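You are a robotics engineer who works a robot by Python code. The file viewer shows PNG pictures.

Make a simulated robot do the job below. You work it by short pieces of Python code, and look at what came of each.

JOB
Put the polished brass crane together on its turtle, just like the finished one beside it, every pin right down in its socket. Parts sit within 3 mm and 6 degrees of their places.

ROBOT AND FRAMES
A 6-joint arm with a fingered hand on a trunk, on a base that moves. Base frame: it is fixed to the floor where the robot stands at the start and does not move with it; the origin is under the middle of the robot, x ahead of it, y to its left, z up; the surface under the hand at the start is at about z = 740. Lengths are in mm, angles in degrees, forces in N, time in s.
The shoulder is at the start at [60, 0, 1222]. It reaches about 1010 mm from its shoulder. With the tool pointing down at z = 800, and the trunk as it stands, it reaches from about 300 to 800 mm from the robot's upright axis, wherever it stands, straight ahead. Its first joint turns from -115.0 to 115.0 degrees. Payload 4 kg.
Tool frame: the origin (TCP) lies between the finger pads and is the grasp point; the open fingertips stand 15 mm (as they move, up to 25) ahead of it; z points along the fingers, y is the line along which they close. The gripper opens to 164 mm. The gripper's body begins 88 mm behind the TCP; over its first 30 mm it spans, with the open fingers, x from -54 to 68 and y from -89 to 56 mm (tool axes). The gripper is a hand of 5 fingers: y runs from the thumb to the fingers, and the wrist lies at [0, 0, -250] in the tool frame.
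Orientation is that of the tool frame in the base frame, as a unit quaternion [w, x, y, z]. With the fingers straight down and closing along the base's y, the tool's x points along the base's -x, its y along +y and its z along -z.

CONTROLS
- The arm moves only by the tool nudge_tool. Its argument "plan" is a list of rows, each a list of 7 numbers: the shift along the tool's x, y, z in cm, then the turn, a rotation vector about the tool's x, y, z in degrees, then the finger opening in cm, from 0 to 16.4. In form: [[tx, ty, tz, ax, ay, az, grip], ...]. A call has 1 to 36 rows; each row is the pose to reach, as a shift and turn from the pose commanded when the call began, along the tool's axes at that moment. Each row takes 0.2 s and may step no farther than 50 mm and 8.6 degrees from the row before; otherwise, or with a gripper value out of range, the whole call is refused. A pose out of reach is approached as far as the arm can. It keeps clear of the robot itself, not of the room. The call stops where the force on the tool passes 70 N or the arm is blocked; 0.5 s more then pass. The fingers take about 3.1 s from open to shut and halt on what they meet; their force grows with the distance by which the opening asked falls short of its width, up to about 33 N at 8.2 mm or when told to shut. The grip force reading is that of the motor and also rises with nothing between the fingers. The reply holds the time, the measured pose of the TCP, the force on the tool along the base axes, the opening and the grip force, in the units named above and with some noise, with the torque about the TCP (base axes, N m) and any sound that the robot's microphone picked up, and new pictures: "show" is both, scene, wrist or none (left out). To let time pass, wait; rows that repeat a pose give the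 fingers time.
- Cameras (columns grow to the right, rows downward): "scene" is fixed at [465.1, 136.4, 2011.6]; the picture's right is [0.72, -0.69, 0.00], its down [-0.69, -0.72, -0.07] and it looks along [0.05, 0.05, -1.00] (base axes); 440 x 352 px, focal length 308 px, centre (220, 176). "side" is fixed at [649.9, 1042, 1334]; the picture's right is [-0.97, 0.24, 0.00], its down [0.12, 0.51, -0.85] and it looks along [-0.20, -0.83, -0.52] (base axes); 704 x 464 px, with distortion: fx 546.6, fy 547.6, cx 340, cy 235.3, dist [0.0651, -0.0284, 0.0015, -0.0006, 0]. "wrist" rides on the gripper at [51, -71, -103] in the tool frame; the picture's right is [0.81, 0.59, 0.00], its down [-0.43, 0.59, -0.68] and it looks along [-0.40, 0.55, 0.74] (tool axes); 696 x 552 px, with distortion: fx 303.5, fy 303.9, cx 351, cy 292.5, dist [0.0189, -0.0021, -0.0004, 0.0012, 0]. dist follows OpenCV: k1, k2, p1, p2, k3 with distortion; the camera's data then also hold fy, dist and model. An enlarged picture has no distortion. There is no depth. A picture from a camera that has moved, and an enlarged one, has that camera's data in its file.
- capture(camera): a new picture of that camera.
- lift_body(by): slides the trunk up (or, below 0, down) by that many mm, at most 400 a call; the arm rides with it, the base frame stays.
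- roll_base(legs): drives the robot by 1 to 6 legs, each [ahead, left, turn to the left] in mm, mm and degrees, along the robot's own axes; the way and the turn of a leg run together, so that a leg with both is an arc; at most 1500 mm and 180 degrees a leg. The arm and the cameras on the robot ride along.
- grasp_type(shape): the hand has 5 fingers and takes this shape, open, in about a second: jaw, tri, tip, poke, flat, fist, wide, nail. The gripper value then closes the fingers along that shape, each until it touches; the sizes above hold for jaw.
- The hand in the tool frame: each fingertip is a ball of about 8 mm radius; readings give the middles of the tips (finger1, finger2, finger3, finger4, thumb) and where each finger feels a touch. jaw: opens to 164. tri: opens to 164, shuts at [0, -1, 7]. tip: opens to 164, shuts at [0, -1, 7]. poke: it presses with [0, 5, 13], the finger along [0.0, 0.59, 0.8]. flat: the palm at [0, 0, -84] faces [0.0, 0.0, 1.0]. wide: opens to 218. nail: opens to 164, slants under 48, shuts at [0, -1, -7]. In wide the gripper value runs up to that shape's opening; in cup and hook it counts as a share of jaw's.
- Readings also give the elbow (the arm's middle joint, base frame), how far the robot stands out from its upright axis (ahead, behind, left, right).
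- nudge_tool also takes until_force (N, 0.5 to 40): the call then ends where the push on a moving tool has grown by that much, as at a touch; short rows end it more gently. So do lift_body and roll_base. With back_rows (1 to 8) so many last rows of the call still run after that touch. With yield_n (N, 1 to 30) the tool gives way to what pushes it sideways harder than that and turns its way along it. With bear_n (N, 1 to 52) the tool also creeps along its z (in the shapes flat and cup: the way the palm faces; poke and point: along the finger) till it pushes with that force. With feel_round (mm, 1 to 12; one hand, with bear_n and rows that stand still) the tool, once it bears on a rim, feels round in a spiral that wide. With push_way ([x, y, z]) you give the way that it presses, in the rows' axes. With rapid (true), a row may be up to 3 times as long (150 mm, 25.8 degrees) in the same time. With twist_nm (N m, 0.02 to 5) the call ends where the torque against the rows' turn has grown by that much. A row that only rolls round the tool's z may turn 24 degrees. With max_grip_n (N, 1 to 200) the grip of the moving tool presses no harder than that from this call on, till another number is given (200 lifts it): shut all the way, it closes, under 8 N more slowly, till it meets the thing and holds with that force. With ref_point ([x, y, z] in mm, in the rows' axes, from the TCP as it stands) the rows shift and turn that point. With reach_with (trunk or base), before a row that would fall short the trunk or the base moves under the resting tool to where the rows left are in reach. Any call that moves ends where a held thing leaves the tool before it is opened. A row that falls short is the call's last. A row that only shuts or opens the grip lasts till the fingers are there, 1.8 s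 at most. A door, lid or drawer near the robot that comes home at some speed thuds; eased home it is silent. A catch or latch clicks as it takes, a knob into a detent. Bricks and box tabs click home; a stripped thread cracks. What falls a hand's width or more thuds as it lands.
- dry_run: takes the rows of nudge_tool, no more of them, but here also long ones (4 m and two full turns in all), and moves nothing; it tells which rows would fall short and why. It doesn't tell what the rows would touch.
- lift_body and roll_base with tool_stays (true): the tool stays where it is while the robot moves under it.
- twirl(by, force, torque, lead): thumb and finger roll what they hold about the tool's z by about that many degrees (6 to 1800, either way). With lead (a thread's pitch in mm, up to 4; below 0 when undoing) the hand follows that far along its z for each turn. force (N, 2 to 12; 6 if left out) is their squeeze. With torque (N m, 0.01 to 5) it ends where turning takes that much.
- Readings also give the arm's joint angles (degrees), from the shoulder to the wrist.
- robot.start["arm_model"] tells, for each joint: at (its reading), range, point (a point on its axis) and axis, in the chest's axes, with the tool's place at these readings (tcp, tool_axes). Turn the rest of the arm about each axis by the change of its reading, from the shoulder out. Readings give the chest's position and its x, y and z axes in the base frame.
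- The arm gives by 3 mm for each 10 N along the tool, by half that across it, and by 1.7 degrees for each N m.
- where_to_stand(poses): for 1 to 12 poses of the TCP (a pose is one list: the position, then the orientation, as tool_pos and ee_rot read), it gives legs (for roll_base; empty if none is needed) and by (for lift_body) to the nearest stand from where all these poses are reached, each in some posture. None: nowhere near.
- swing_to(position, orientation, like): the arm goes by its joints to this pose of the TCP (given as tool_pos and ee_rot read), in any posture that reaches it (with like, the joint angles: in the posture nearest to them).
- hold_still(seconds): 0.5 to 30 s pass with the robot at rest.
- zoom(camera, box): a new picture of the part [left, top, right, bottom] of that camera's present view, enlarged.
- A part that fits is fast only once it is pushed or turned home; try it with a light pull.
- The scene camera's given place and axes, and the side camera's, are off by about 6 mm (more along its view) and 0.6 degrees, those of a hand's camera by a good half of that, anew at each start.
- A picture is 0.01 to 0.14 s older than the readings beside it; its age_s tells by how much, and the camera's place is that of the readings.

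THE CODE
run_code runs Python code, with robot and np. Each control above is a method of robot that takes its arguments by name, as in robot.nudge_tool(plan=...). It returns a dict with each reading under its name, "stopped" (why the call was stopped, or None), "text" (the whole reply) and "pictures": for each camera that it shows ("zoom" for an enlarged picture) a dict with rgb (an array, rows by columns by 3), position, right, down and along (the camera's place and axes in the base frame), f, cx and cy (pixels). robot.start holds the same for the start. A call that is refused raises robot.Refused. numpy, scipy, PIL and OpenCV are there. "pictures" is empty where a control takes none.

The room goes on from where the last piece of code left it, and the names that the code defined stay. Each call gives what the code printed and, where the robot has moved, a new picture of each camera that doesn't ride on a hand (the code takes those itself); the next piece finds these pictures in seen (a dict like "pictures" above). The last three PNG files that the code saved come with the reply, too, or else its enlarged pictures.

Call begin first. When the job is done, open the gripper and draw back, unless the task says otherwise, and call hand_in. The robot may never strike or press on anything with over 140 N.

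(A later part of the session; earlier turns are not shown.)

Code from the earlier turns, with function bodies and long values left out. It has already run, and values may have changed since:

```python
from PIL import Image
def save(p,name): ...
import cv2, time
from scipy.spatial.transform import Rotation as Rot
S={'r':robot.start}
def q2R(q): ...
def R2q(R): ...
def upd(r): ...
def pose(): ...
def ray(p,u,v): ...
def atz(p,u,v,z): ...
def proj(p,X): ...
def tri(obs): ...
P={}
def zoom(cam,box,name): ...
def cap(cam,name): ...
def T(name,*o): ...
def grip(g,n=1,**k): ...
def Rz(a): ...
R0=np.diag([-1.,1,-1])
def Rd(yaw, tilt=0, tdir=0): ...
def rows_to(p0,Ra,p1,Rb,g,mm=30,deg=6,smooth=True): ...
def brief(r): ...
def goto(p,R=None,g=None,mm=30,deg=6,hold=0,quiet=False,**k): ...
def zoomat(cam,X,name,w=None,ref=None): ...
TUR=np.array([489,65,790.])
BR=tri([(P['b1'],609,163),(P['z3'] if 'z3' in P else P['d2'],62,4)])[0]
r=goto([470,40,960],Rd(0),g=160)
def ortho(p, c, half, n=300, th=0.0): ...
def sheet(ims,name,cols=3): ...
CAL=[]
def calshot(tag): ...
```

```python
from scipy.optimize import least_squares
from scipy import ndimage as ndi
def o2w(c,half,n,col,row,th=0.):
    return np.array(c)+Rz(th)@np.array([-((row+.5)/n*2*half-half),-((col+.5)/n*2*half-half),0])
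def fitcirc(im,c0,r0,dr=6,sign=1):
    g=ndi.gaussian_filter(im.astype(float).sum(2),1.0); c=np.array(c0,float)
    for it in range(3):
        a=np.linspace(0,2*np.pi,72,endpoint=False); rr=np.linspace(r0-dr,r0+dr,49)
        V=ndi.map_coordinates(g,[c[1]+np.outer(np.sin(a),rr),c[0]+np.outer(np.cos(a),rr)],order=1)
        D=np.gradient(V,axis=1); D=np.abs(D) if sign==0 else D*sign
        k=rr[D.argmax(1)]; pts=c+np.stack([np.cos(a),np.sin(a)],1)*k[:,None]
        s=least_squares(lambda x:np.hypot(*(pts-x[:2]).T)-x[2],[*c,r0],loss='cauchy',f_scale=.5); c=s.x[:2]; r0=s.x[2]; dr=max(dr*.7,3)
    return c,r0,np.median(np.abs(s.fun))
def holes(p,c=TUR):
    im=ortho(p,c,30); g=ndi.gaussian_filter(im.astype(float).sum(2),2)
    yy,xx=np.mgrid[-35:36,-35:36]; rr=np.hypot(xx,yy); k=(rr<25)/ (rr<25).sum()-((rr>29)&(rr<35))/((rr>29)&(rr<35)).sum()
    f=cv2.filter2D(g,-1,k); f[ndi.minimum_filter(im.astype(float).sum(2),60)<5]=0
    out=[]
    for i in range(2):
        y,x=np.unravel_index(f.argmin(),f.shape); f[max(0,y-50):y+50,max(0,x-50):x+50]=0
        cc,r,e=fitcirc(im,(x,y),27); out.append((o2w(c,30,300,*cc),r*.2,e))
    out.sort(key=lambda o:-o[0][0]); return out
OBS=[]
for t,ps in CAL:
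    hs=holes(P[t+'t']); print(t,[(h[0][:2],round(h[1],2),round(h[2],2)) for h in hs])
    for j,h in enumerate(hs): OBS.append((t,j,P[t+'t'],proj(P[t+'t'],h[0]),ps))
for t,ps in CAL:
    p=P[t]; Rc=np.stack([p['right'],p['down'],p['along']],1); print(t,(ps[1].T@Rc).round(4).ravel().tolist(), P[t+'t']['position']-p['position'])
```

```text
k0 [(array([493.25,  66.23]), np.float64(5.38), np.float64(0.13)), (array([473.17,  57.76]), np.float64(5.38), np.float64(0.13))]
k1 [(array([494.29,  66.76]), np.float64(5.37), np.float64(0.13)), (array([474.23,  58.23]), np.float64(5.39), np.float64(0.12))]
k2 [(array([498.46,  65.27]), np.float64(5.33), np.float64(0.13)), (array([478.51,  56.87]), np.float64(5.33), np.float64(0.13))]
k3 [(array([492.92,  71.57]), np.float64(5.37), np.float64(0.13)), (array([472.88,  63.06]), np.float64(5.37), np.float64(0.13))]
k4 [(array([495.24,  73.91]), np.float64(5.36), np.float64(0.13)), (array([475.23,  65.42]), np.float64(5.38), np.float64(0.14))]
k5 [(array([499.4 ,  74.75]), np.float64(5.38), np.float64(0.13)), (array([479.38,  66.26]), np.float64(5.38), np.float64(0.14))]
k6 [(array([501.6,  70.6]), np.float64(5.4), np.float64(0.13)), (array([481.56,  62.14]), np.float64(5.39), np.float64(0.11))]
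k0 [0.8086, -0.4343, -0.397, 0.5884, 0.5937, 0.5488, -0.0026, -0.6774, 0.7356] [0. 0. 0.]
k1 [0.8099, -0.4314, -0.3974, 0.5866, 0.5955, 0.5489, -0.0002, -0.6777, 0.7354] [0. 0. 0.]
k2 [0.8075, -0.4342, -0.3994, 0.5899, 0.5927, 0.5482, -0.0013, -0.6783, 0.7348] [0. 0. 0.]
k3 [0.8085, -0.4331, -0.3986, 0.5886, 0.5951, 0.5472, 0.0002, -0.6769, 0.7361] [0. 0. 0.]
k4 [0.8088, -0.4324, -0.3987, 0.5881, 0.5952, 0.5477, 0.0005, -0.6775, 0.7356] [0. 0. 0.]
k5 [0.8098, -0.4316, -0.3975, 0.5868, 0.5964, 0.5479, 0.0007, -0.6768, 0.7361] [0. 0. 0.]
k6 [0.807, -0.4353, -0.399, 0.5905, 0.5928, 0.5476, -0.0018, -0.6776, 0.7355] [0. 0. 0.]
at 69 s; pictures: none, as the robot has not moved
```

```python
for i,(p,R) in enumerate([([480,60,900],Rd(-180)),([470,50,900],Rd(-120,20,90)),([470,70,900],Rd(-60,20,-90)),([500,70,900],Rd(0,20,180)),([450,50,900],Rd(0,20,0)),([480,50,900],Rd(0,20,90)),([430,10,830],Rd(0))]):
    goto(p,R); calshot('m%d'%(i+1))
OBS=[]
for t,ps in CAL:
    hs=holes(P[t+'t']); print(t,[(h[0][:2],round(h[1],2),round(h[2],2)) for h in hs])
    for j,h in enumerate(hs): OBS.append((t,j,P[t+'t'],proj(P[t+'t'],h[0]),ps))
sheet([ortho(P[t+'t'],TUR,30) for t,_ in CAL[7:]],'sh',4)
```

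```text
pos [478.8  58.1 900.9] z [0.002, -0.006, -1.0] yaw 179.5 F [-0.2, -0.7, -0.9] gap 160.2 gf 0.1 stop None
m1 [ 531.7  130.  1004.2] [478.7  57.9 900.9] [  52.49  -72.01 -103.63]
pos [471.2  50.8 899. ] z [0.002, 0.341, -0.94] yaw -121.0 F [-1.0, -0.1, 0.1] gap 160.2 gf 0.0 stop None
m2 [ 434.6   90.7 1023.9] [471.1  50.9 899. ] [  51.55  -71.08 -103.95]
pos [470.5  69.3 900.6] z [0.0, -0.339, -0.941] yaw -58.4 F [-0.2, -0.2, 0.1] gap 160.2 gf 0.1 stop None
m3 [383.3 113.8 996.2] [470.6  69.2 900.5] [  51.94  -70.73 -105.2 ]
pos [499.2  70.9 900.9] z [-0.344, -0.003, -0.939] yaw 0.3 F [-1.2, 0.2, 0.4] gap 160.2 gf 0.1 stop None
m4 [ 487.1    1.7 1016.5] [499.  71. 901.] [  51.21  -69.39 -104.15]
pos [459.7  52.6 900.7] z [0.238, 0.004, -0.971] yaw 0.1 F [0.4, 0.5, 0.2] gap 160.2 gf 0.1 stop None
m5 [383.2 -17.3 989.5] [459.6  52.3 900.8] [  53.05  -69.41 -104.48]
pos [459.8  54.3 900.4] z [0.224, 0.02, -0.974] yaw -0.0 F [-0.8, -0.4, 0.1] gap 160.2 gf 0.1 stop None
m6 [386.  -17.4 989.1] [459.8  54.3 900.4] [  51.99  -69.63 -104.42]
pos [431.9  10.7 828.7] z [0.002, 0.006, -1.0] yaw -0.1 F [0.3, 0.7, 0.1] gap 160.2 gf 0.0 stop None
m7 [379.7 -59.1 932.1] [432.1  10.8 828.6] [  52.05  -69.38 -104.02]
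k0 [(array([493.25,  66.23]), np.float64(5.38), np.float64(0.13)), (array([473.17,  57.76]), np.float64(5.38), np.float64(0.13))]
k1 [(array([494.29,  66.76]), np.float64(5.37), np.float64(0.13)), (array([474.23,  58.23]), np.float64(5.39), np.float64(0.12))]
k2 [(array([498.46,  65.27]), np.float64(5.33), np.float64(0.13)), (array([478.51,  56.87]), np.float64(5.33), np.float64(0.13))]
k3 [(array([492.92,  71.57]), np.float64(5.37), np.float64(0.13)), (array([472.88,  63.06]), np.float64(5.37), np.float64(0.13))]
k4 [(array([495.24,  73.91]), np.float64(5.36), np.float64(0.13)), (array([475.23,  65.42]), np.float64(5.38), np.float64(0.14))]
k5 [(array([499.4 ,  74.75]), np.float64(5.38), np.float64(0.13)), (array([479.38,  66.26]), np.float64(5.38), np.float64(0.14))]
k6 [(array([501.6,  70.6]), np.float64(5.4), np.float64(0.13)), (array([481.56,  62.14]), np.float64(5.39), np.float64(0.11))]
m1 [(array([499.81,  74.92]), np.float64(5.37), np.float64(0.12)), (array([479.8 ,  66.45]), np.float64(5.38), np.float64(0.12))]
m2 [(array([494.06,  73.34]), np.float64(5.38), np.float64(0.12)), (array([473.99,  64.84]), np.float64(5.39), np.float64(0.13))]
m3 [(array([490.9 ,  72.71]), np.float64(5.34), np.float64(0.09)), (array([470.95,  64.25]), np.float64(5.37), np.float64(0.14))]
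m4 [(array([496.09,  68.01]), np.float64(5.4), np.float64(0.11)), (array([476.  ,  59.47]), np.float64(5.4), np.float64(0.13))]
m5 [(array([491.91,  64.68]), np.float64(5.33), np.float64(0.12)), (array([471.94,  56.28]), np.float64(5.33), np.float64(0.12))]
m6 [(array([492.41,  66.62]), np.float64(5.35), np.float64(0.13)), (array([472.41,  58.2 ]), np.float64(5.36), np.float64(0.12))]
m7 [(array([517.57,  59.16]), np.float64(3.93), np.float64(0.74)), (array([483.51,  39.17]), np.float64(4.72), np.float64(0.99))]
at 90 s; pictures: scene, side, sh.png
```

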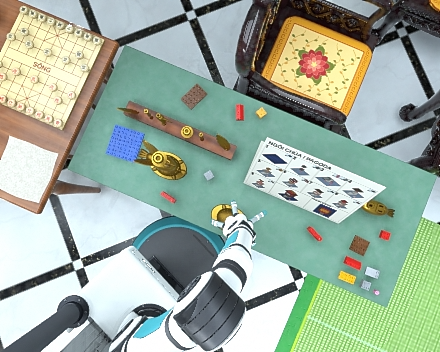

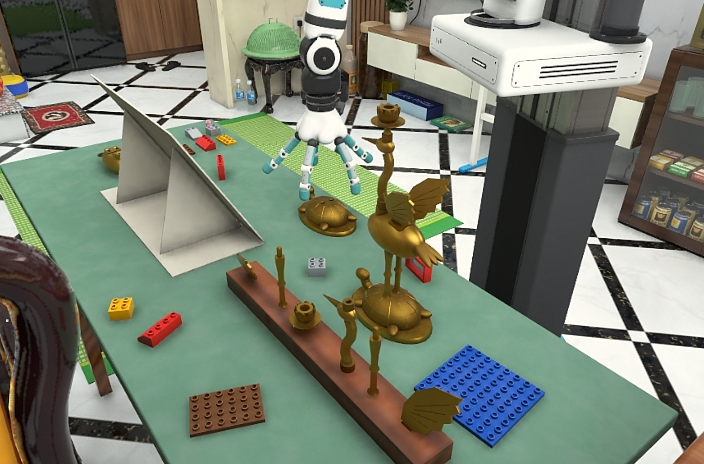

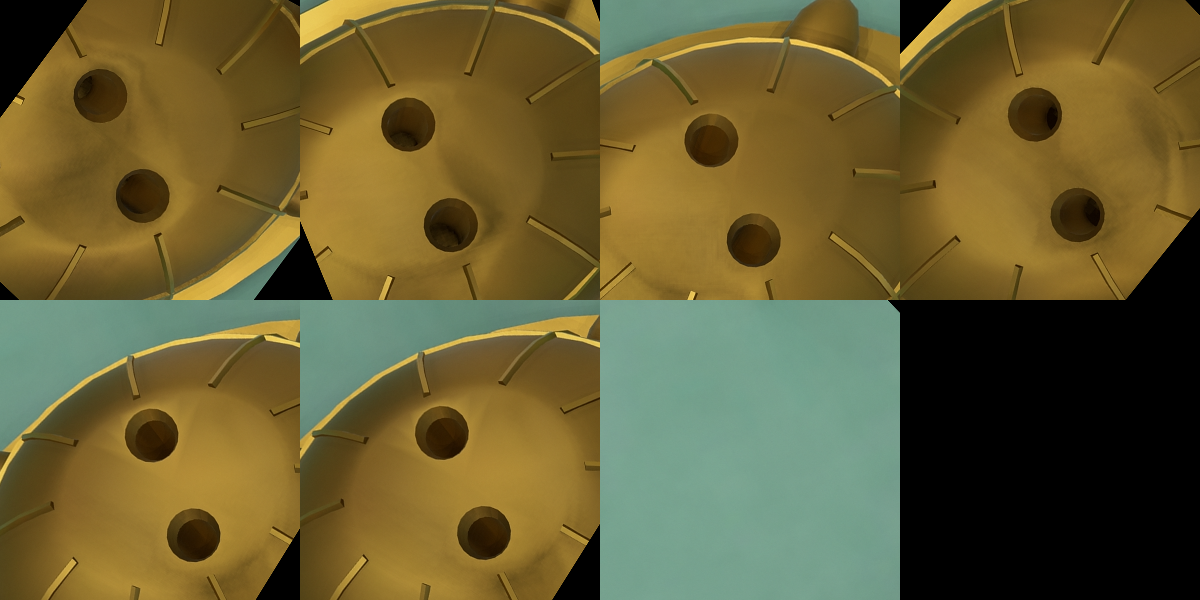

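```python
print(S['r']['text'])
zoom('side',[250,120,420,250],'f1');zoom('scene',[195,180,268,238],'f2');cap('wrist','f3')
```

```text
t: 89.5
tool_pos: [432.1, 10.8, 828.6]
ee_rot: [0.001, 0.001, 1.0, 0.003]
force: [-0.1, 0.2, -0.3]
mean force: [0.11, 0.42, -0.18]
wrist_torque: [0.0, 0.03, -0.01]
finger_gap: 160.2
grasp_force: 0.0
shape: tri
fingertips: [[112.1, -35.6, -9.6], [51.5, 70.8, 7.6], [-50.8, 71.0, 7.0], [-110.3, -36.2, -8.6], [-0.3, -88.4, 7.1]]
joint angles: [-1.3, 39.5, 0.0, 129.6, 2.2, 10.7, -90.9]
elbow: [316.0, 5.8, 1468.8]
trunk travel left (down, up): [-750.0, 240.0]
robot x, y, heading: [-1.0, -2.2, 0.2]
stands out: [555.0, 308.0, 308.0, 308.0]
chest position: [1.9, 1.3, 1222.2]
chest axes: [[1.0, 0.0, -0.0014], [0.0, 1.0, -0.0009], [0.0014, 0.0009, 1.0]]
at 90 s; pictures: f1.png, f2.png, f3.png
```

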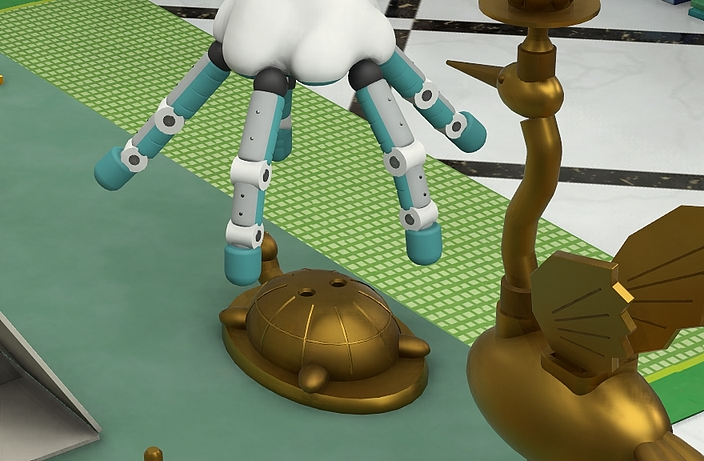

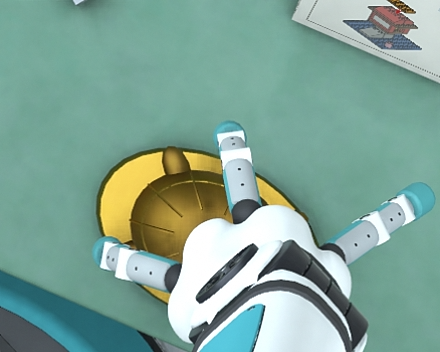

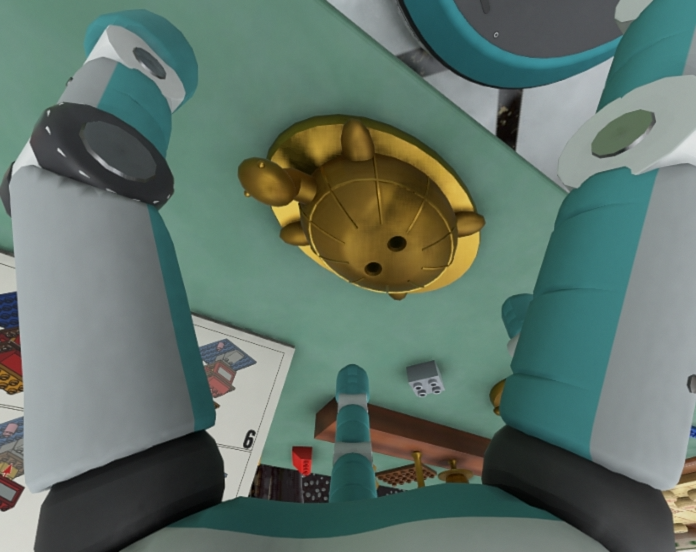

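```python
OBS=[o for o in OBS if o[0]!='m7']
Rct=np.mean([ps[1].T@np.stack([P[t]['right'],P[t]['down'],P[t]['along']],1) for t,ps in CAL],0); U_,_,V_=np.linalg.svd(Rct); Rct=U_@V_
tct=np.array([51,-71,-103.])
def camA(p,x):
    Rc=np.stack([p['right'],p['down'],p['along']],1); q=dict(p)
    q['position']=np.array(p['position'])+Rc@x[:3]; Rn=Rc@Rot.from_rotvec(np.radians(x[3:6])).as_matrix()
    q['right'],q['down'],q['along']=Rn.T; return q
def camB(p,x,ps):
    q=dict(p); Rc=ps[1]@Rct; q['right'],q['down'],q['along']=Rc.T; q['position']=ps[0]+ps[1]@tct
    return camA(q,x)
for mode in 'AB':
    def res(x):
        out=[]
        for t,j,p,uv,ps in OBS:
            q=camA(p,x) if mode=='A' else camB(p,x,ps)
            X=x[6+3*j:9+3*j]; out+=list((proj(q,X)-uv)/p['f']*np.linalg.norm(X-q['position']))
        return np.r_[out,x[:3]/3*.4,x[3:6]/.35*.4]
    s=least_squares(res,np.r_[np.zeros(6),497,70,790,477,61,790])
    print(mode,s.x,'rms',np.sqrt(np.mean(s.fun[:-6]**2)),np.linalg.norm(s.x[6:9]-s.x[9:12])); print(s.fun[:-6].reshape(-1,4)[:,:2].T)
    print(np.sqrt(np.diag(np.linalg.inv(s.jac.T@s.jac)))*.4)
    S['cal'+mode]=s.x
```

```text
A [  0.84  -1.66  -0.34  -0.83  -0.28   0.22 497.57  70.95 782.51 476.66  62.23 782.47] rms 0.577482445681138 22.655166990911507
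[[-0.36  0.09 -0.71 -0.68  0.17  0.33  0.33  0.1   0.87 -0.12 -0.41  0.73 -0.2 ]
 [-0.   -0.43  0.85 -0.99 -1.21  0.19  0.05  0.61  0.31  0.46 -0.35  1.17 -0.63]]
[0.64 0.65 1.65 0.16 0.17 0.21 0.21 0.17 0.78 0.11 0.11 0.77]
B [  0.91   3.07   1.53   0.1   -0.19   0.6  497.48  70.34 784.28 476.86  61.89 784.21] rms 0.7291198844270651 22.27665461661448
[[-0.35 -0.55  1.46 -0.37 -0.67 -0.39  0.42 -0.2   0.29 -0.91 -0.36  1.98 -0.27]
 [-0.22 -0.12 -0.47  1.54 -0.54 -0.39  0.21 -1.16  0.07  0.22  0.16  0.91 -0.06]]
[0.63 0.64 1.64 0.16 0.18 0.21 0.21 0.17 0.78 0.11 0.11 0.77]
at 90 s; pictures: none, as the robot has not moved
```

```python
views=[(t,ps) for t,ps in CAL if t!='m7']
stack=np.stack([np.asarray(P[t]['rgb']).astype(float) for t,_ in views]); 
sdv=ndi.gaussian_filter(stack.std(0).mean(2),3)
mask=np.zeros((552,696),np.uint8); cv2.fillPoly(mask,[np.array([(0,0),(70,0),(205,20),(210,110),(185,210),(230,430),(232,480),(322,480),(325,355),(378,355),(385,475),(475,470),(490,400),(520,200),(545,130),(600,50),(620,0)])],255)
cv2.fillPoly(mask,[np.array([(0,0),(205,0),(205,110),(0,200)])],0)
sift=cv2.SIFT_create(contrastThreshold=0.02); F=[]
for t,ps in views:
    im=np.asarray(P[t]['rgb']).astype(np.uint8); hsv=cv2.cvtColor(im,cv2.COLOR_RGB2HSV)
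    m=mask.copy(); m[ndi.binary_dilation((hsv[...,0]>12)&(hsv[...,0]<32)&(hsv[...,1]>140),iterations=3)]=0
    k,d=sift.detectAndCompute(cv2.cvtColor(im,cv2.COLOR_RGB2GRAY),m); F.append((np.array([q.pt for q in k])-0.25,d))
bf=cv2.BFMatcher(); M=[]
for i in range(len(views)):
    for j in range(i):
        n=0
        for a,b in bf.knnMatch(F[i][1],F[j][1],k=2):
            if a.distance<.7*b.distance:
                ua,ub=F[i][0][a.queryIdx],F[j][0][a.trainIdx]
                pa,pb=camA(P[views[i][0]],S['calA']),camA(P[views[j][0]],S['calA'])
                oa,da=ray(pa,*ua);ob,db=ray(pb,*ub); nn=np.cross(ob-oa,da); nn/=np.linalg.norm(nn)
                if abs(nn@db)<.03 and np.linalg.norm(oa-ob)>25: M.append((i,j,ua,ub)); n+=1
print(len(M),[len(f[0]) for f in F])
def nray(p,uv):
    K=np.array([[p['f'],0,p['cx']],[0,p.get('fy',p['f']),p['cy']],[0,0,1.]])
    x=cv2.undistortPoints(np.array(uv,float).reshape(-1,1,2),K,np.array(p.get('dist',np.zeros(5)),float))[:,0]
    d=np.c_[x,np.ones(len(x))]; return d/np.linalg.norm(d,axis=1)[:,None]
I=np.array([m[0] for m in M]);J=np.array([m[1] for m in M]);DA=nray(P['k0'],[m[2] for m in M]);DB=nray(P['k0'],[m[3] for m in M])
idx={t:i for i,(t,_) in enumerate(views)}; nv=len(views)
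for mode in 'AB':
    base=[P[t] if mode=='A' else camB(P[t],np.zeros(6),ps) for t,ps in views]
    C0=np.array([b['position'] for b in base]);RC0=np.array([np.stack([b['right'],b['down'],b['along']],1) for b in base])
    HD=[(idx[t],j,nray(p,uv)[0]) for t,j,p,uv,ps in OBS]
    def res(x):
        e=x[12:].reshape(nv,6)
        C=C0+RC0@x[:3]+e[:,:3]; RC=Rot.from_rotvec(np.radians(e[:,3:])).as_matrix()@RC0@Rot.from_rotvec(np.radians(x[3:6])).as_matrix()
        a=np.einsum('nij,nj->ni',RC[I],DA);b=np.einsum('nij,nj->ni',RC[J],DB);t=C[I]-C[J];t/=np.linalg.norm(t,axis=1)[:,None]
        n1=np.cross(t,a);n2=np.cross(t,b); ep=(n1*b).sum(1)/np.sqrt((n1**2).sum(1)+(n2**2).sum(1))*303/.5
        ep=np.sign(ep)*np.sqrt(2*np.log1p(ep**2/2))
        h=[]
        for i,j,d in HD:
            v=RC[i].T@(x[6+3*j:9+3*j]-C[i]); h+=list(np.cross(v,d)/.08)
        return np.r_[ep,h,x[:3]/3,x[3:6]/.35,(e[:,:3]/.7).ravel(),(e[:,3:]/.12).ravel()]
    s=least_squares(res,np.r_[S['cal'+mode],np.zeros(nv*6)])
    print(mode,s.x[:12],'cost',s.cost,np.linalg.norm(s.x[6:9]-s.x[9:12]),np.median(np.abs(s.fun[:len(M)])));print(np.sqrt(np.diag(np.linalg.inv(s.jac.T@s.jac)))[:12]); print(s.x[12:].reshape(nv,6).std(0))
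    S['cal'+mode]=s.x[:12]
```

```text
1660 [495, 303, 208, 360, 292, 339, 149, 323, 172, 503, 224, 538, 608]
A [ -0.86  -0.1    4.16  -0.14   0.18   0.2  496.88  70.72 783.08 476.45  62.1  783.14] cost 579.9483966536728 22.17417575816343 0.32825059362490094
[0.34 0.73 1.43 0.07 0.12 0.13 0.29 0.27 1.26 0.24 0.24 1.25]
[0.41 0.49 0.6  0.06 0.05 0.08]
B [  0.18   1.56   2.82  -0.12   0.13   0.24 497.19  70.37 784.   476.77  61.78 784.02] cost 582.6534004622233 22.156304697675907 0.32118522154442775
[0.34 0.73 1.43 0.07 0.12 0.13 0.29 0.27 1.26 0.24 0.24 1.25]
[0.58 0.55 0.51 0.06 0.07 0.06]
at 90 s; pictures: none, as the robot has not moved
```

```python
AM=robot.start['arm_model']; JI=[0,1,3,4,5,6]
def fk(q,r=None):
    r=r or S['r']; Rm=np.eye(3);t=np.zeros(3);pts=[]
    for i in range(7):
        pt=np.array(AM['point'][i]); pts.append(Rm@pt+t)
        if i==2: continue
        ax=np.array(AM['axis'][i]);ax=ax/np.linalg.norm(ax)
        Ri=Rot.from_rotvec(ax*np.radians(q[i]-AM['at'][i])).as_matrix()
        t=Rm@(pt-Ri@pt)+t; Rm=Rm@Ri
    Cx=np.array(r['chest axes']).T; c=np.array(r['chest position'])
    return Cx@(Rm@np.array(AM['tcp'])+t)+c, Cx@Rm@np.array(AM['tool_axes']).T,[Cx@p+c for p in pts]
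def ik(p,R,q0,r=None):
    def f(x):
        q=np.array(q0,float);q[JI]=x;a,B,_=fk(q,r); return np.r_[a-p,Rot.from_matrix(B@R.T).as_rotvec()*300]
    s=least_squares(f,np.array(q0,float)[JI]); q=np.array(q0,float);q[JI]=s.x; return q,np.abs(s.fun).max()
def segd(a,b,x):
    t=np.clip((x-a)@(b-a)/((b-a)@(b-a)),0,1); return np.linalg.norm(a+t*(b-a)-x)
MODEL=np.array([412,351,1075.])
def check(p,R,n=8,show=False):
    p0,Ra=pose(); q=np.array(S['r']['joint angles'],float); rv=Rot.from_matrix(Ra.T@R).as_rotvec(); bad=[];Q=[];dm=[]
    for k in np.arange(1,n+1)/n:
        q,e=ik(p0+(np.array(p)-p0)*k,Ra@Rot.from_rotvec(rv*k).as_matrix(),q); Q.append(q)
        t,_,pts=fk(q); dm.append(min(segd(pts[3],pts[5],MODEL),segd(pts[5],t,MODEL)))
        if e>1: bad.append('unreach')
        for i in JI:
            if not AM['range'][i][0]+1.5<q[i]<AM['range'][i][1]-1.5: bad.append('j%d=%.0f'%(i,q[i]))
        if q[5]<min(14,S['r']['joint angles'][5]-.5): bad.append('wrist %.0f'%q[5])
    if min(dm)<120 : bad.append('model %.0f'%min(dm))
    if show: print(Q[-1],'model dist %.0f'%min(dm),bad)
    return bad
def go(p,R=None,g=None,**k):
    if R is None: R=pose()[1]
    b=check(p,R)
    if b: raise RuntimeError(str(b))
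    r=goto(p,R,g,**k)
    if r['stopped']: raise RuntimeError('stopped '+str(r['stopped']))
    e=np.linalg.norm(pose()[0]-np.array(p))
    if e>8: raise RuntimeError('short by %.1f'%e)
    return r
def wfix(p,ps=None):
    ps=ps or pose(); a=camA(p,S['calA']);b=camB(p,S['calB'],ps); q=dict(p)
    for k in ('position','right','down','along'): q[k]=(a[k]+b[k])/2
    q['ps']=ps; q['qb']=b; return q
def wcap(name=None):
    upd(robot.hold_still(seconds=0.5))
    p=wfix(robot.capture(camera='wrist')['pictures']['wrist']); S['w']=p
    if name: P[name]=p; save(p,name+'.png')
    return p
def wz(X,name,w=None,sv=True):
    p=wfix(zoomat('wrist',X,name,w,ref=S['w'])); P[name]=p
    if sv: save(p,name+'.png')
    return p
print(fk(S['r']['joint angles'])[0],pose()[0])
go([440,20,900],Rd(0),mm=10)
wcap(); p=wz([425,65,784],'t1',200)
hs=holes(p,[425,70,784]);print(hs)
sheet([ortho(p,[425,70,750],90,540)],'sh',1)
print(S['r']['joint angles'])
```

```text
[430.3   10.43 830.35] [432.1  10.8 828.6]
pos [438.7  19.3 900. ] z [-0.004, -0.002, -1.0] yaw -0.0 F [-0.1, 0.6, 0.4] gap 160.2 gf 0.0 stop None
[(array([441.  ,  80.83, 784.  ]), np.float64(5.619370710984953), np.float64(1.0359644248132618)), (array([438.6 ,  44.36, 784.  ]), np.float64(5.437079621585718), np.float64(0.18788828505530297))]
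[-2.9, 28.0, 0.0, 131.3, 0.0, 20.9, -87.1]
at 92 s; pictures: scene, side, t1.png, sh.png
```

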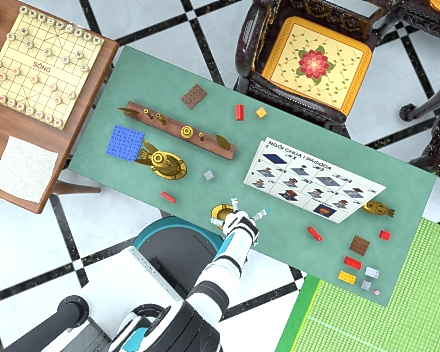

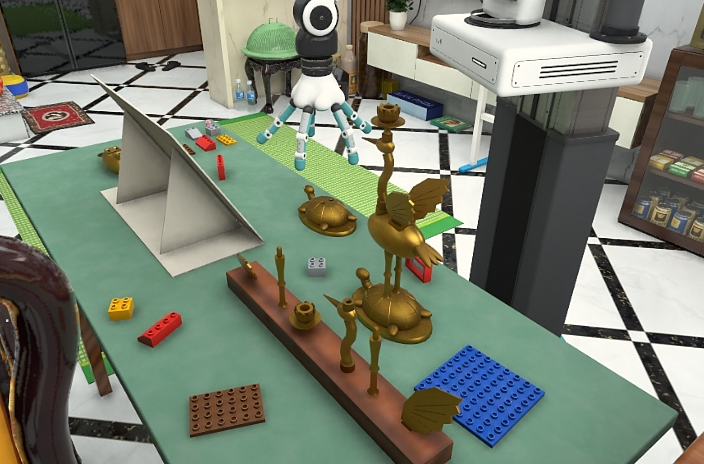

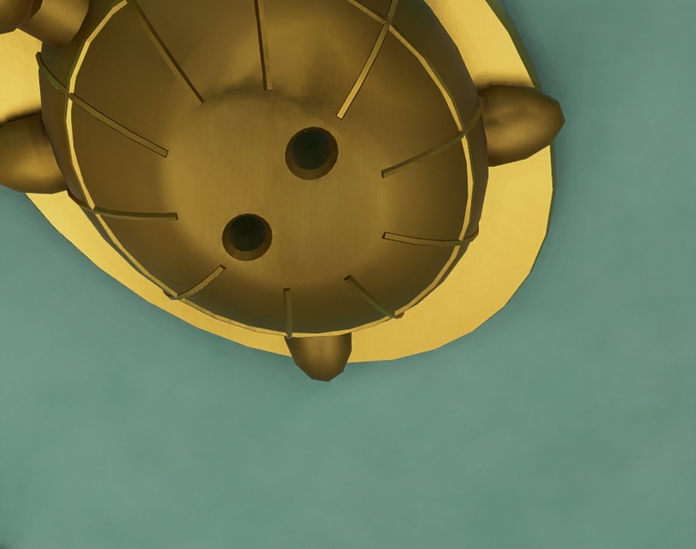

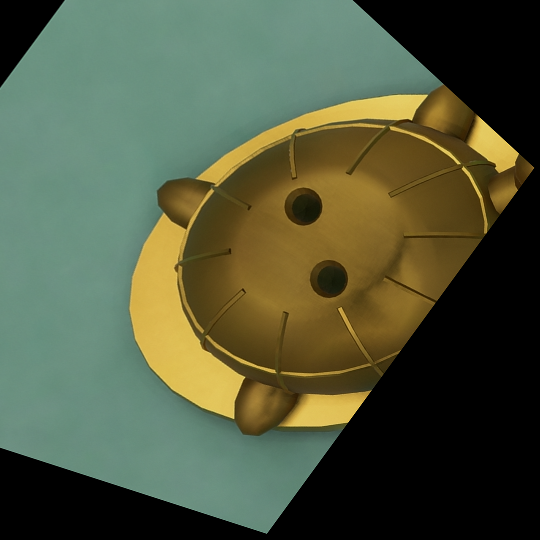

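```python
p=wz([428,41,784],'t1',300,sv=False)
hs=holes(p,[428,41,784]);print(hs)
tc=(hs[0][0]+hs[1][0])/2; d=hs[0][0]-hs[1][0]; tth=np.degrees(np.arctan2(d[1],d[0])); print(tc,tth,np.linalg.norm(d))
def grid(im,half,step=10,col=(255,0,0)):
    im=im.copy();n=im.shape[0];o=im.copy()
    for k in np.arange(-(half//step)*step,half+.1,step):
        c=int(round((half-k)/2/half*n-.5)); cc=(0,0,255) if k==0 else col
        cv2.line(o,(c,0),(c,n),cc,1);cv2.line(o,(0,c),(n,c),cc,1)
        cv2.putText(im,'%d'%k,(c+1,10),0,.33,(255,255,255));cv2.putText(im,'%d'%k,(0,c-1),0,.33,(255,255,255))
        cv2.putText(o,'%d'%k,(c+1,10),0,.33,(255,255,255));cv2.putText(o,'%d'%k,(0,c-1),0,.33,(255,255,255))
    return cv2.addWeighted(im,.65,o,.35,0)
sheet([grid(ortho(p,[tc[0],tc[1],748],90,720,tth),90)],'sh',1)
r=upd(robot.lift_body(by=-170,tool_stays=True)); brief(r); print(r['joint angles'],r['chest position'],r['elbow'])
```

```text
[(array([438.61,  44.27, 784.  ]), np.float64(5.419435026083312), np.float64(0.13144845659993187)), (array([417.74,  36.93, 784.  ]), np.float64(5.440630826062406), np.float64(0.23107073255470922))]
[428.17  40.6  784.  ] 19.374626803951063 22.124942803896463
pos [438.4  19.5 901.1] z [-0.004, -0.002, -1.0] yaw -0.0 F [-0.2, -0.2, -0.6] gap 160.2 gf 0.1 stop None
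[-3.0, 3.4, 0.0, 130.3, 0.0, 46.5, -87.0] [0.9, 1.6, 1052.0] [120.0, 1.4, 1402.3]
at 96 s; pictures: scene, side, sh.png
```

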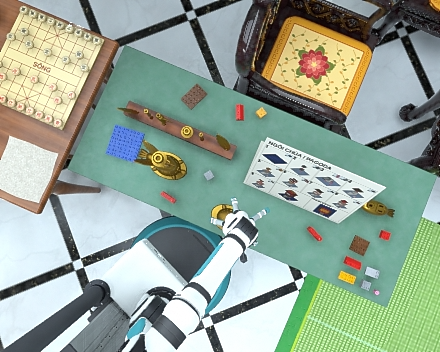

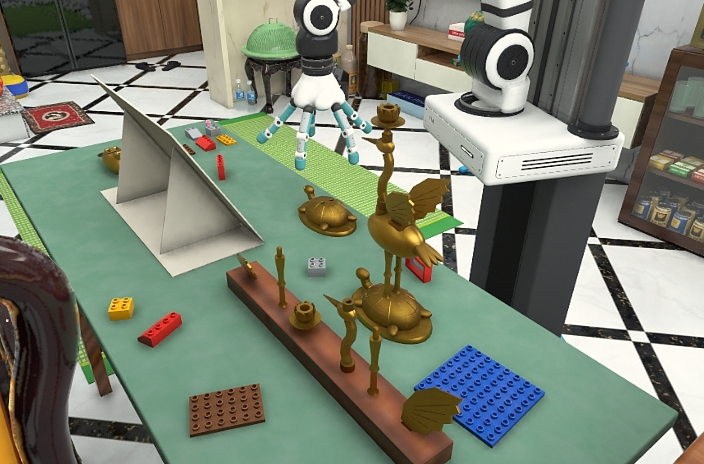

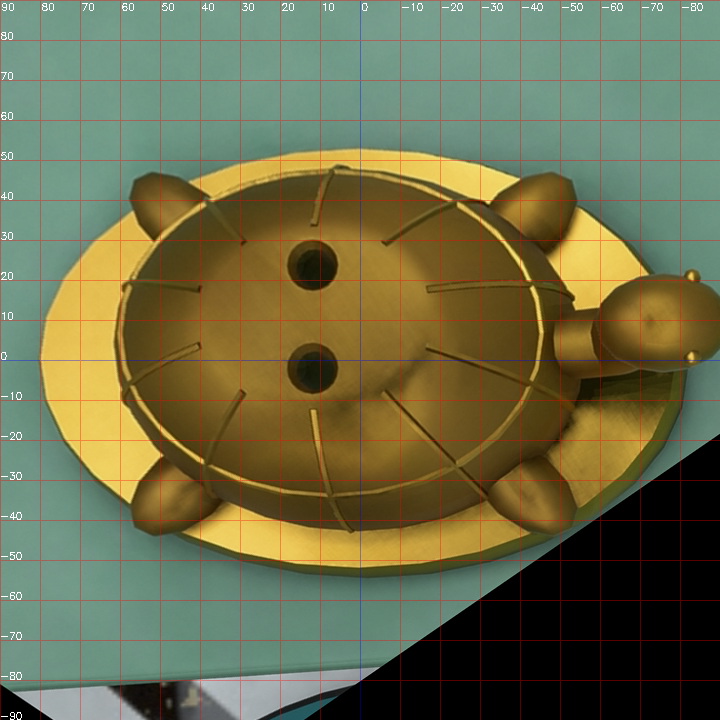

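```python
def U(th): return np.array([np.cos(np.radians(th)),np.sin(np.radians(th)),0])
c=tc+3*U(tth); Rt=Rd(tth-90)
check([c[0],c[1],755],Rt,show=True)
go([c[0],c[1],900],Rt,g=146)
go([c[0],c[1],800],Rt,mm=12)
go([c[0],c[1],800],Rt,mm=12)
wcap('w1')
r=goto([c[0],c[1],765],Rt,mm=3,until_force=3)
r=goto([c[0],c[1],745],Rt,mm=1.0,until_force=3); print(r['text'])
zoom('side',[270,150,387,245],'f1')
```

```text
[ -6.29  23.61   0.   132.91   0.02  23.51 -13.1 ] model dist 313 []
pos [430.9  42.6 899.3] z [0.005, 0.004, -1.0] yaw -70.6 F [-0.3, 0.0, 0.2] gap 146.7 gf 0.1 stop None
pos [430.   41.5 799.5] z [-0.007, -0.003, -1.0] yaw -70.7 F [-0.9, 0.1, -0.1] gap 146.7 gf 0.0 stop None
pos [430.   41.7 799.7] z [0.006, -0.002, -1.0] yaw -70.6 F [0.4, -0.6, 0.3] gap 146.7 gf 0.0 stop None
pos [432.8  40.6 767.1] z [-0.002, 0.001, -1.0] yaw -70.6 F [0.7, 0.6, 0.4] gap 146.7 gf 0.1 stop None
pos [433.   42.3 755.6] z [-0.002, 0.001, -1.0] yaw -70.6 F [0.6, 0.6, 0.3] gap 146.6 gf 0.0 stop stopped in row 16: the force on the tool changed by as much as was asked; the commanded pose now lies on the row's line, as far along as the tool got
t: 110.0
tool_pos: [433.0, 42.3, 755.6]
ee_rot: [-0.001, 0.578, 0.816, 0.0]
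force: [0.6, 0.6, 0.3]
wrist_torque: [0.02, 0.01, 0.01]
finger_gap: 146.6
grasp_force: 0.0
shape: tri
fingertips: [[112.1, -35.6, -9.6], [47.5, 66.0, 7.2], [-47.2, 66.0, 7.1], [-112.1, -36.5, -10.8], [0.1, -80.5, 6.9]]
joint angles: [-6.2, 23.6, 0.0, 132.9, 0.5, 23.5, -13.7]
elbow: [235.6, 19.7, 1360.0]
joints allow a turn about the tool's z of: [180.0, -160.0]
trunk travel left (down, up): [-581.0, 409.0]
robot x, y, heading: [-1.0, -2.2, 0.2]
stands out: [526.0, 308.0, 308.0, 308.0]
chest position: [1.3, 1.7, 1052.0]
chest axes: [[1.0, 0.0, -0.0011], [0.0, 1.0, -0.001], [0.0011, 0.001, 1.0]]
stopped in row 16: the force on the tool changed by as much as was asked; the commanded pose now lies on the row's line, as far along as the tool got
at 110 s; pictures: scene, side, w1.png, f1.png
```

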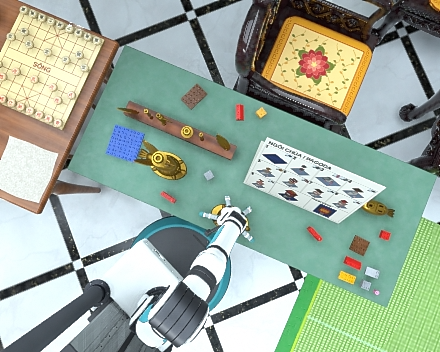

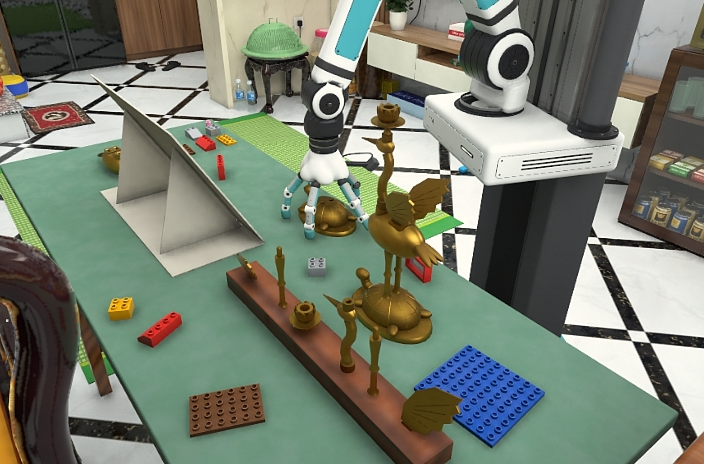

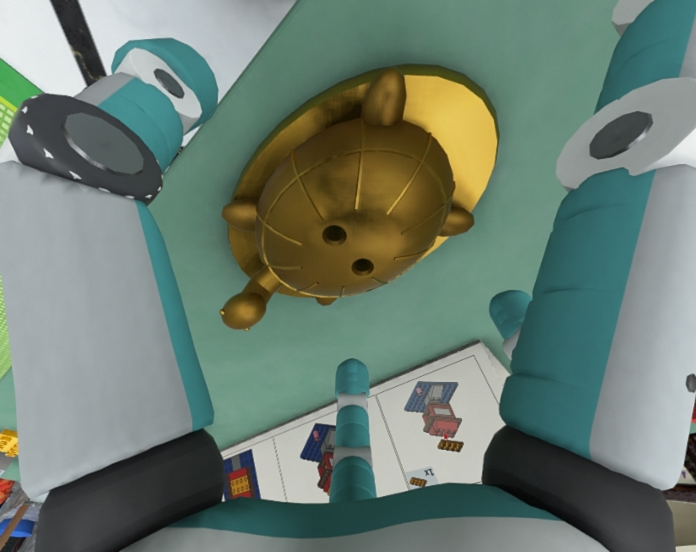

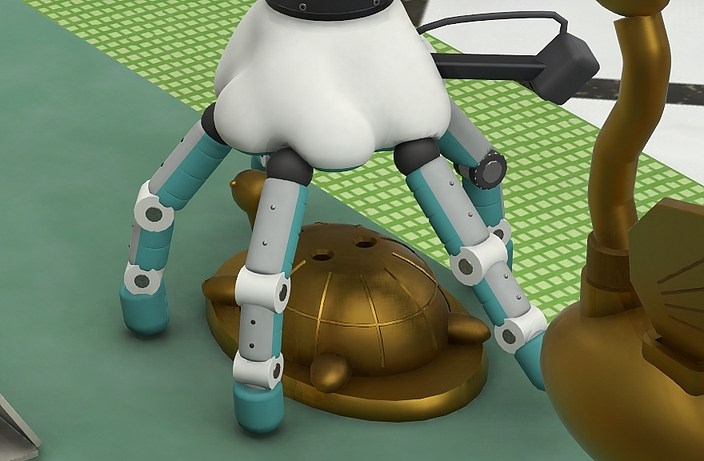

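```python
def rel(d=(0,0,0),rv=(0,0,0),g=None,n=1,hold=0,quiet=False,**k):
    # shift d (mm) and turn rv (deg) in base axes, from the commanded pose
    if g is None: g=S['g']
    S['g']=g; R=pose()[1]; dt=R.T@np.array(d,float)/10; rt=R.T@np.array(rv,float)
    rows=[list(dt*i/n)+list(rt*i/n)+[g/10.] for i in range(1,n+1)]; rows+=[rows[-1]]*hold
    r=upd(robot.nudge_tool(plan=rows,**k))
    if not quiet or r['stopped']: brief(r)
    return r
rel((0,0,1.2))
rel(g=125,hold=2,max_grip_n=7)
r=rel(g=90,hold=8,max_grip_n=7); print(r['text'])
zoom('side',[270,150,387,245],'f1')
```

```text
pos [433.1  41.9 757.1] z [-0.002, 0.001, -1.0] yaw -70.6 F [0.4, 1.2, -0.6] gap 146.6 gf 0.0 stop None
pos [433.2  41.9 757. ] z [-0.002, 0.001, -1.0] yaw -70.6 F [-0.08, -0.15, 0.23] gap 124.7 gf 0.1 stop None
pos [432.4  42.  755.8] z [0.001, 0.002, -1.0] yaw -70.5 F [0.57, 0.07, 1.72] gap 111.3 gf 6.7 stop None
t: 115.9
tool_pos: [432.4, 42.0, 755.8]
ee_rot: [0.0, 0.577, 0.817, 0.001]
force: [1.6, 0.0, 1.7]
mean force: [0.57, 0.07, 1.72]
wrist_torque: [0.03, -0.09, 0.0]
finger_gap: 111.3
grasp_force: 6.7
shape: tri
fingertips: [[89.5, -29.2, 5.9], [34.0, 47.6, 6.6], [-33.8, 46.7, 6.7], [-89.4, -29.0, 5.9], [-0.4, -62.3, 6.9]]
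touch: [-, [32.9, 41.8, 9.2], [-33.4, 42.0, 9.2], -, [0.9, -56.2, 9.0]]
joint angles: [-6.2, 23.3, 0.0, 132.9, 0.6, 23.6, -13.7]
elbow: [234.9, 19.5, 1363.9]
joints allow a turn about the tool's z of: [180.0, -160.0]
trunk travel left (down, up): [-581.0, 409.0]
robot x, y, heading: [-1.0, -2.2, 0.2]
stands out: [519.0, 308.0, 308.0, 308.0]
chest position: [1.3, 1.7, 1052.0]
chest axes: [[1.0, 0.0, -0.0011], [0.0, 1.0, -0.001], [0.0011, 0.001, 1.0]]
at 116 s; pictures: scene, side, f1.png
```

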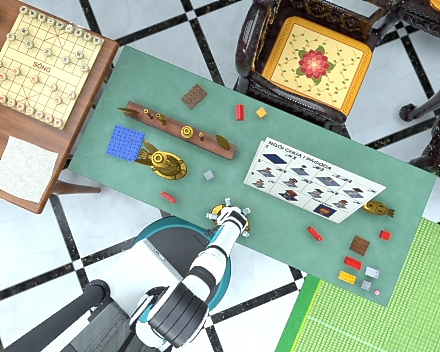

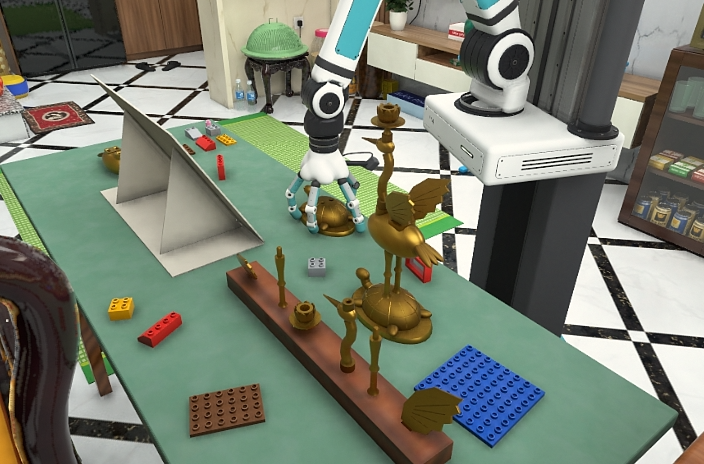

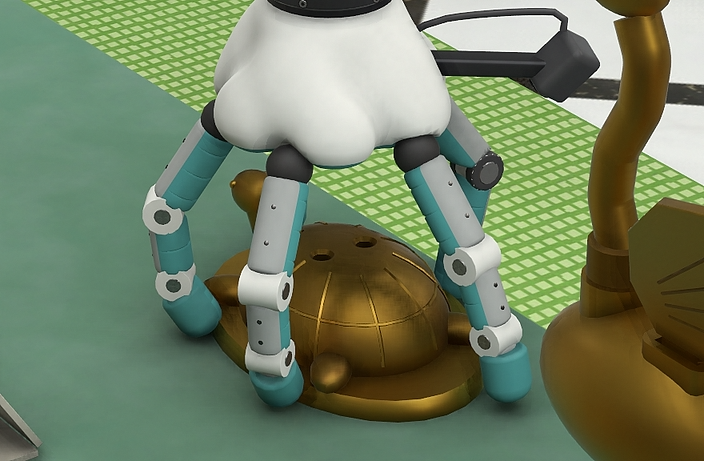

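```python
rel((0,0,.7))
r=rel(36*U(23),rv=(0,0,2.5),n=18,hold=2,until_force=12); print(r['text'])
zoom('side',[260,150,377,245],'f1')
```

```text
pos [432.3  41.7 756.3] z [-0.0, 0.003, -1.0] yaw -70.5 F [2.0, 0.6, 0.8] gap 112.6 gf 7.0 stop None
pos [451.5  49.8 760.3] z [-0.028, -0.01, -1.0] yaw -68.8 F [-3.0, -2.2, 3.5] gap 93.7 gf 6.9 stop stopped in row 15: the held thing left the tool; the commanded pose is now the measured one
t: 119.5
tool_pos: [451.5, 49.8, 760.3]
ee_rot: [-0.009, 0.565, 0.825, -0.012]
force: [-3.0, -2.2, 3.5]
wrist_torque: [-0.06, 0.13, 0.03]
finger_gap: 93.7
grasp_force: 6.9
shape: tri
fingertips: [[94.7, -31.2, 2.1], [28.6, 41.0, 5.9], [-29.4, 40.5, 6.0], [-95.9, -30.5, 2.4], [-0.1, -61.1, 5.9]]
touch: [-, [28.1, 36.0, 10.5], [-28.4, 35.4, 9.8], [-81.1, -20.9, -21.5], [0.4, -56.8, 9.8]]
joint angles: [-7.4, 25.4, 0.0, 128.2, -0.4, 28.0, -13.5]
elbow: [244.5, 26.9, 1352.6]
joints allow a turn about the tool's z of: [180.0, -160.0]
trunk travel left (down, up): [-581.0, 409.0]
robot x, y, heading: [-0.9, -2.2, 0.2]
stands out: [537.0, 308.0, 308.0, 308.0]
chest position: [1.1, 1.5, 1052.0]
chest axes: [[1.0, 0.0001, -0.0008], [-0.0001, 1.0, -0.0009], [0.0008, 0.0009, 1.0]]
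stopped in row 15: the held thing left the tool; the commanded pose is now the measured one
at 120 s; pictures: scene, side, f1.png
```

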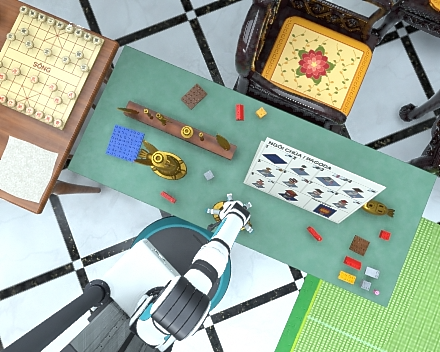

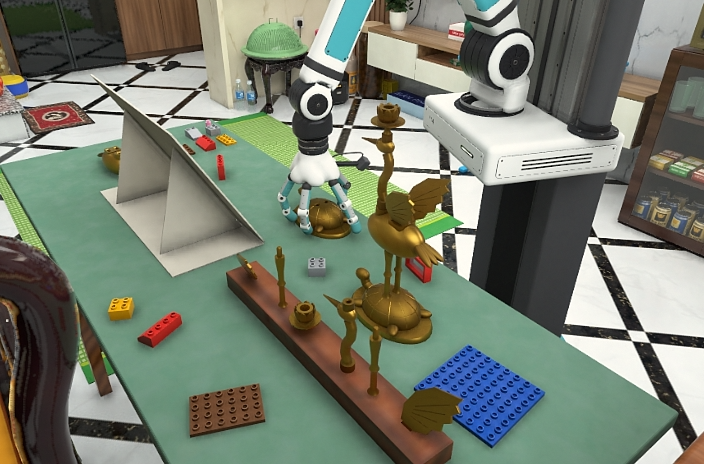

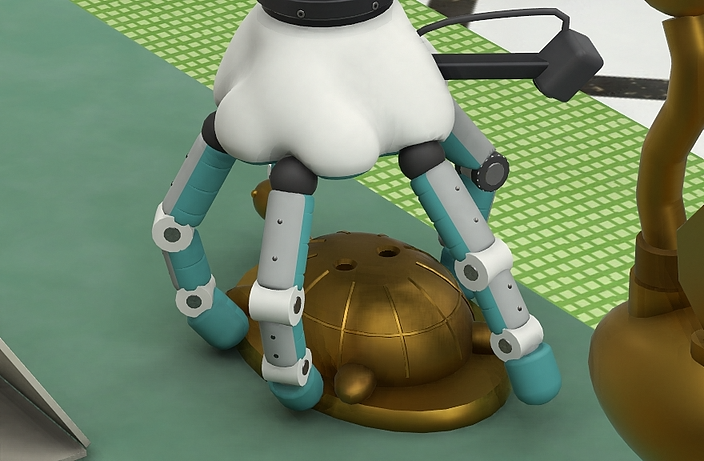

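```python
rel(g=140,hold=4)
p0,_=pose()
go([p0[0],p0[1],880],Rt,mm=10)
def turtle(c0):
    wcap(); p=wz([c0[0],c0[1],784],'t1',200,sv=False)
    hs=holes(p,[c0[0],c0[1],784]); tc=(hs[0][0]+hs[1][0])/2; d=hs[0][0]-hs[1][0]; tth=np.degrees(np.arctan2(d[1],d[0]))
    print([(h[0],round(h[1],2),round(h[2],2)) for h in hs],tc,round(tth,2),round(np.linalg.norm(d),2)); return tc,tth
tc,tth=turtle([446,48]); save(P['t1'],'t1.png')
print(np.linalg.norm(tc[:2]-[486.8,66.2]),np.linalg.norm(tc[:2]-[428.2,40.6]))
```

```text
pos [451.9  50.4 760. ] z [-0.028, -0.01, -1.0] yaw -68.8 F [-0.08, 0.01, 0.52] gap 140.6 gf 0.0 stop None
pos [448.4  49.8 878.1] z [0.009, 0.009, -1.0] yaw -70.3 F [-0.6, -0.2, 0.8] gap 140.6 gf 0.1 stop None
[(array([450.3 ,  51.27, 784.  ]), np.float64(5.46), np.float64(0.13)), (array([429.51,  43.59, 784.  ]), np.float64(5.46), np.float64(0.13))] [439.91  47.43 784.  ] 20.3 22.16
50.509038747004645 13.554828636349006
at 127 s; pictures: scene, side, t1.png
```

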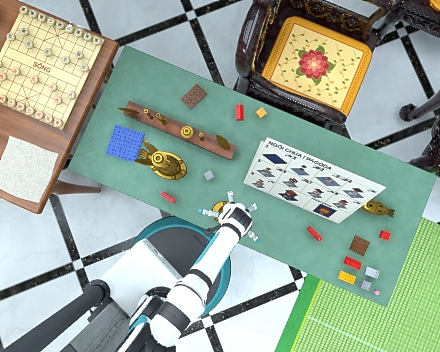

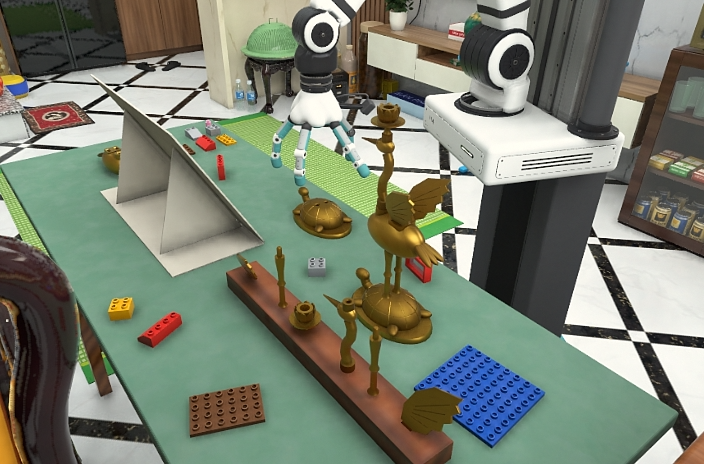

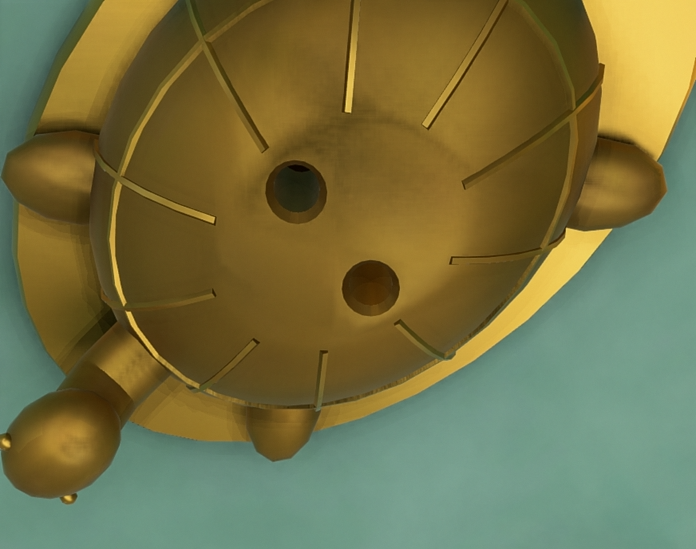

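```python
c=tc+3*U(tth); Rt=Rd(tth-90)
go([c[0],c[1],800],Rt,g=140,mm=12)
r=goto([c[0],c[1],765],Rt,mm=3,until_force=3)
r=goto([c[0],c[1],750],Rt,mm=1.0,until_force=3)
rel((0,0,0.3))
for i in range(5):
    r=rel(8*U(23),n=5,hold=1,until_force=15); print(r.get('text').split('touch:')[-1].split('\n')[0] if 'touch:' in r['text'] else '')
    if r['stopped']: break
zoom('side',[260,150,377,245],'f1')
```

```text
pos [444.4  49.7 799.4] z [0.002, 0.006, -1.0] yaw -69.8 F [0.7, -1.3, -1.6] gap 140.6 gf 0.0 stop None
pos [443.8  48.  765.8] z [-0.007, -0.003, -1.0] yaw -69.8 F [0.2, -0.4, -0.4] gap 140.6 gf 0.0 stop None
pos [443.6  48.7 754.3] z [0.001, 0.004, -1.0] yaw -69.2 F [-0.2, -0.4, -0.6] gap 140.6 gf 0.0 stop stopped in row 16: the force on the tool changed by as much as was asked; the commanded pose now lies on the row's line, as far along as the tool got
pos [443.7  48.7 754.3] z [0.001, 0.004, -1.0] yaw -69.2 F [0.6, -0.3, 0.7] gap 140.6 gf 0.1 stop None
pos [449.7  51.2 754.7] z [-0.002, 0.004, -1.0] yaw -69.2 F [0.1, 0.6, -0.3] gap 140.6 gf 0.0 stop None

pos [459.2  54.9 756.7] z [-0.002, 0.004, -1.0] yaw -69.2 F [-0.8, -0.8, -0.1] gap 140.6 gf 0.0 stop None
 [-, -, -, -, [0.0, -70.6, 9.8]]
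pos [462.7  56.4 755.4] z [-0.006, 0.002, -1.0] yaw -69.4 F [-5.0, -1.0, -0.1] gap 140.8 gf 0.0 stop None
 [-, -, -, -, [-1.0, -75.9, 8.1]]
pos [470.2  58.9 757.2] z [-0.004, -0.002, -1.0] yaw -69.4 F [-4.3, -1.3, 0.7] gap 139.1 gf 0.1 stop None
 [-, -, -, -, [-1.8, -71.2, 9.5]]
pos [479.6  62.8 757.2] z [-0.004, -0.002, -1.0] yaw -69.4 F [-5.5, -1.3, 0.9] gap 140.4 gf 0.0 stop None
 [-, -, -, -, [-0.8, -73.9, 8.9]]
at 144 s; pictures: scene, side, f1.png
```

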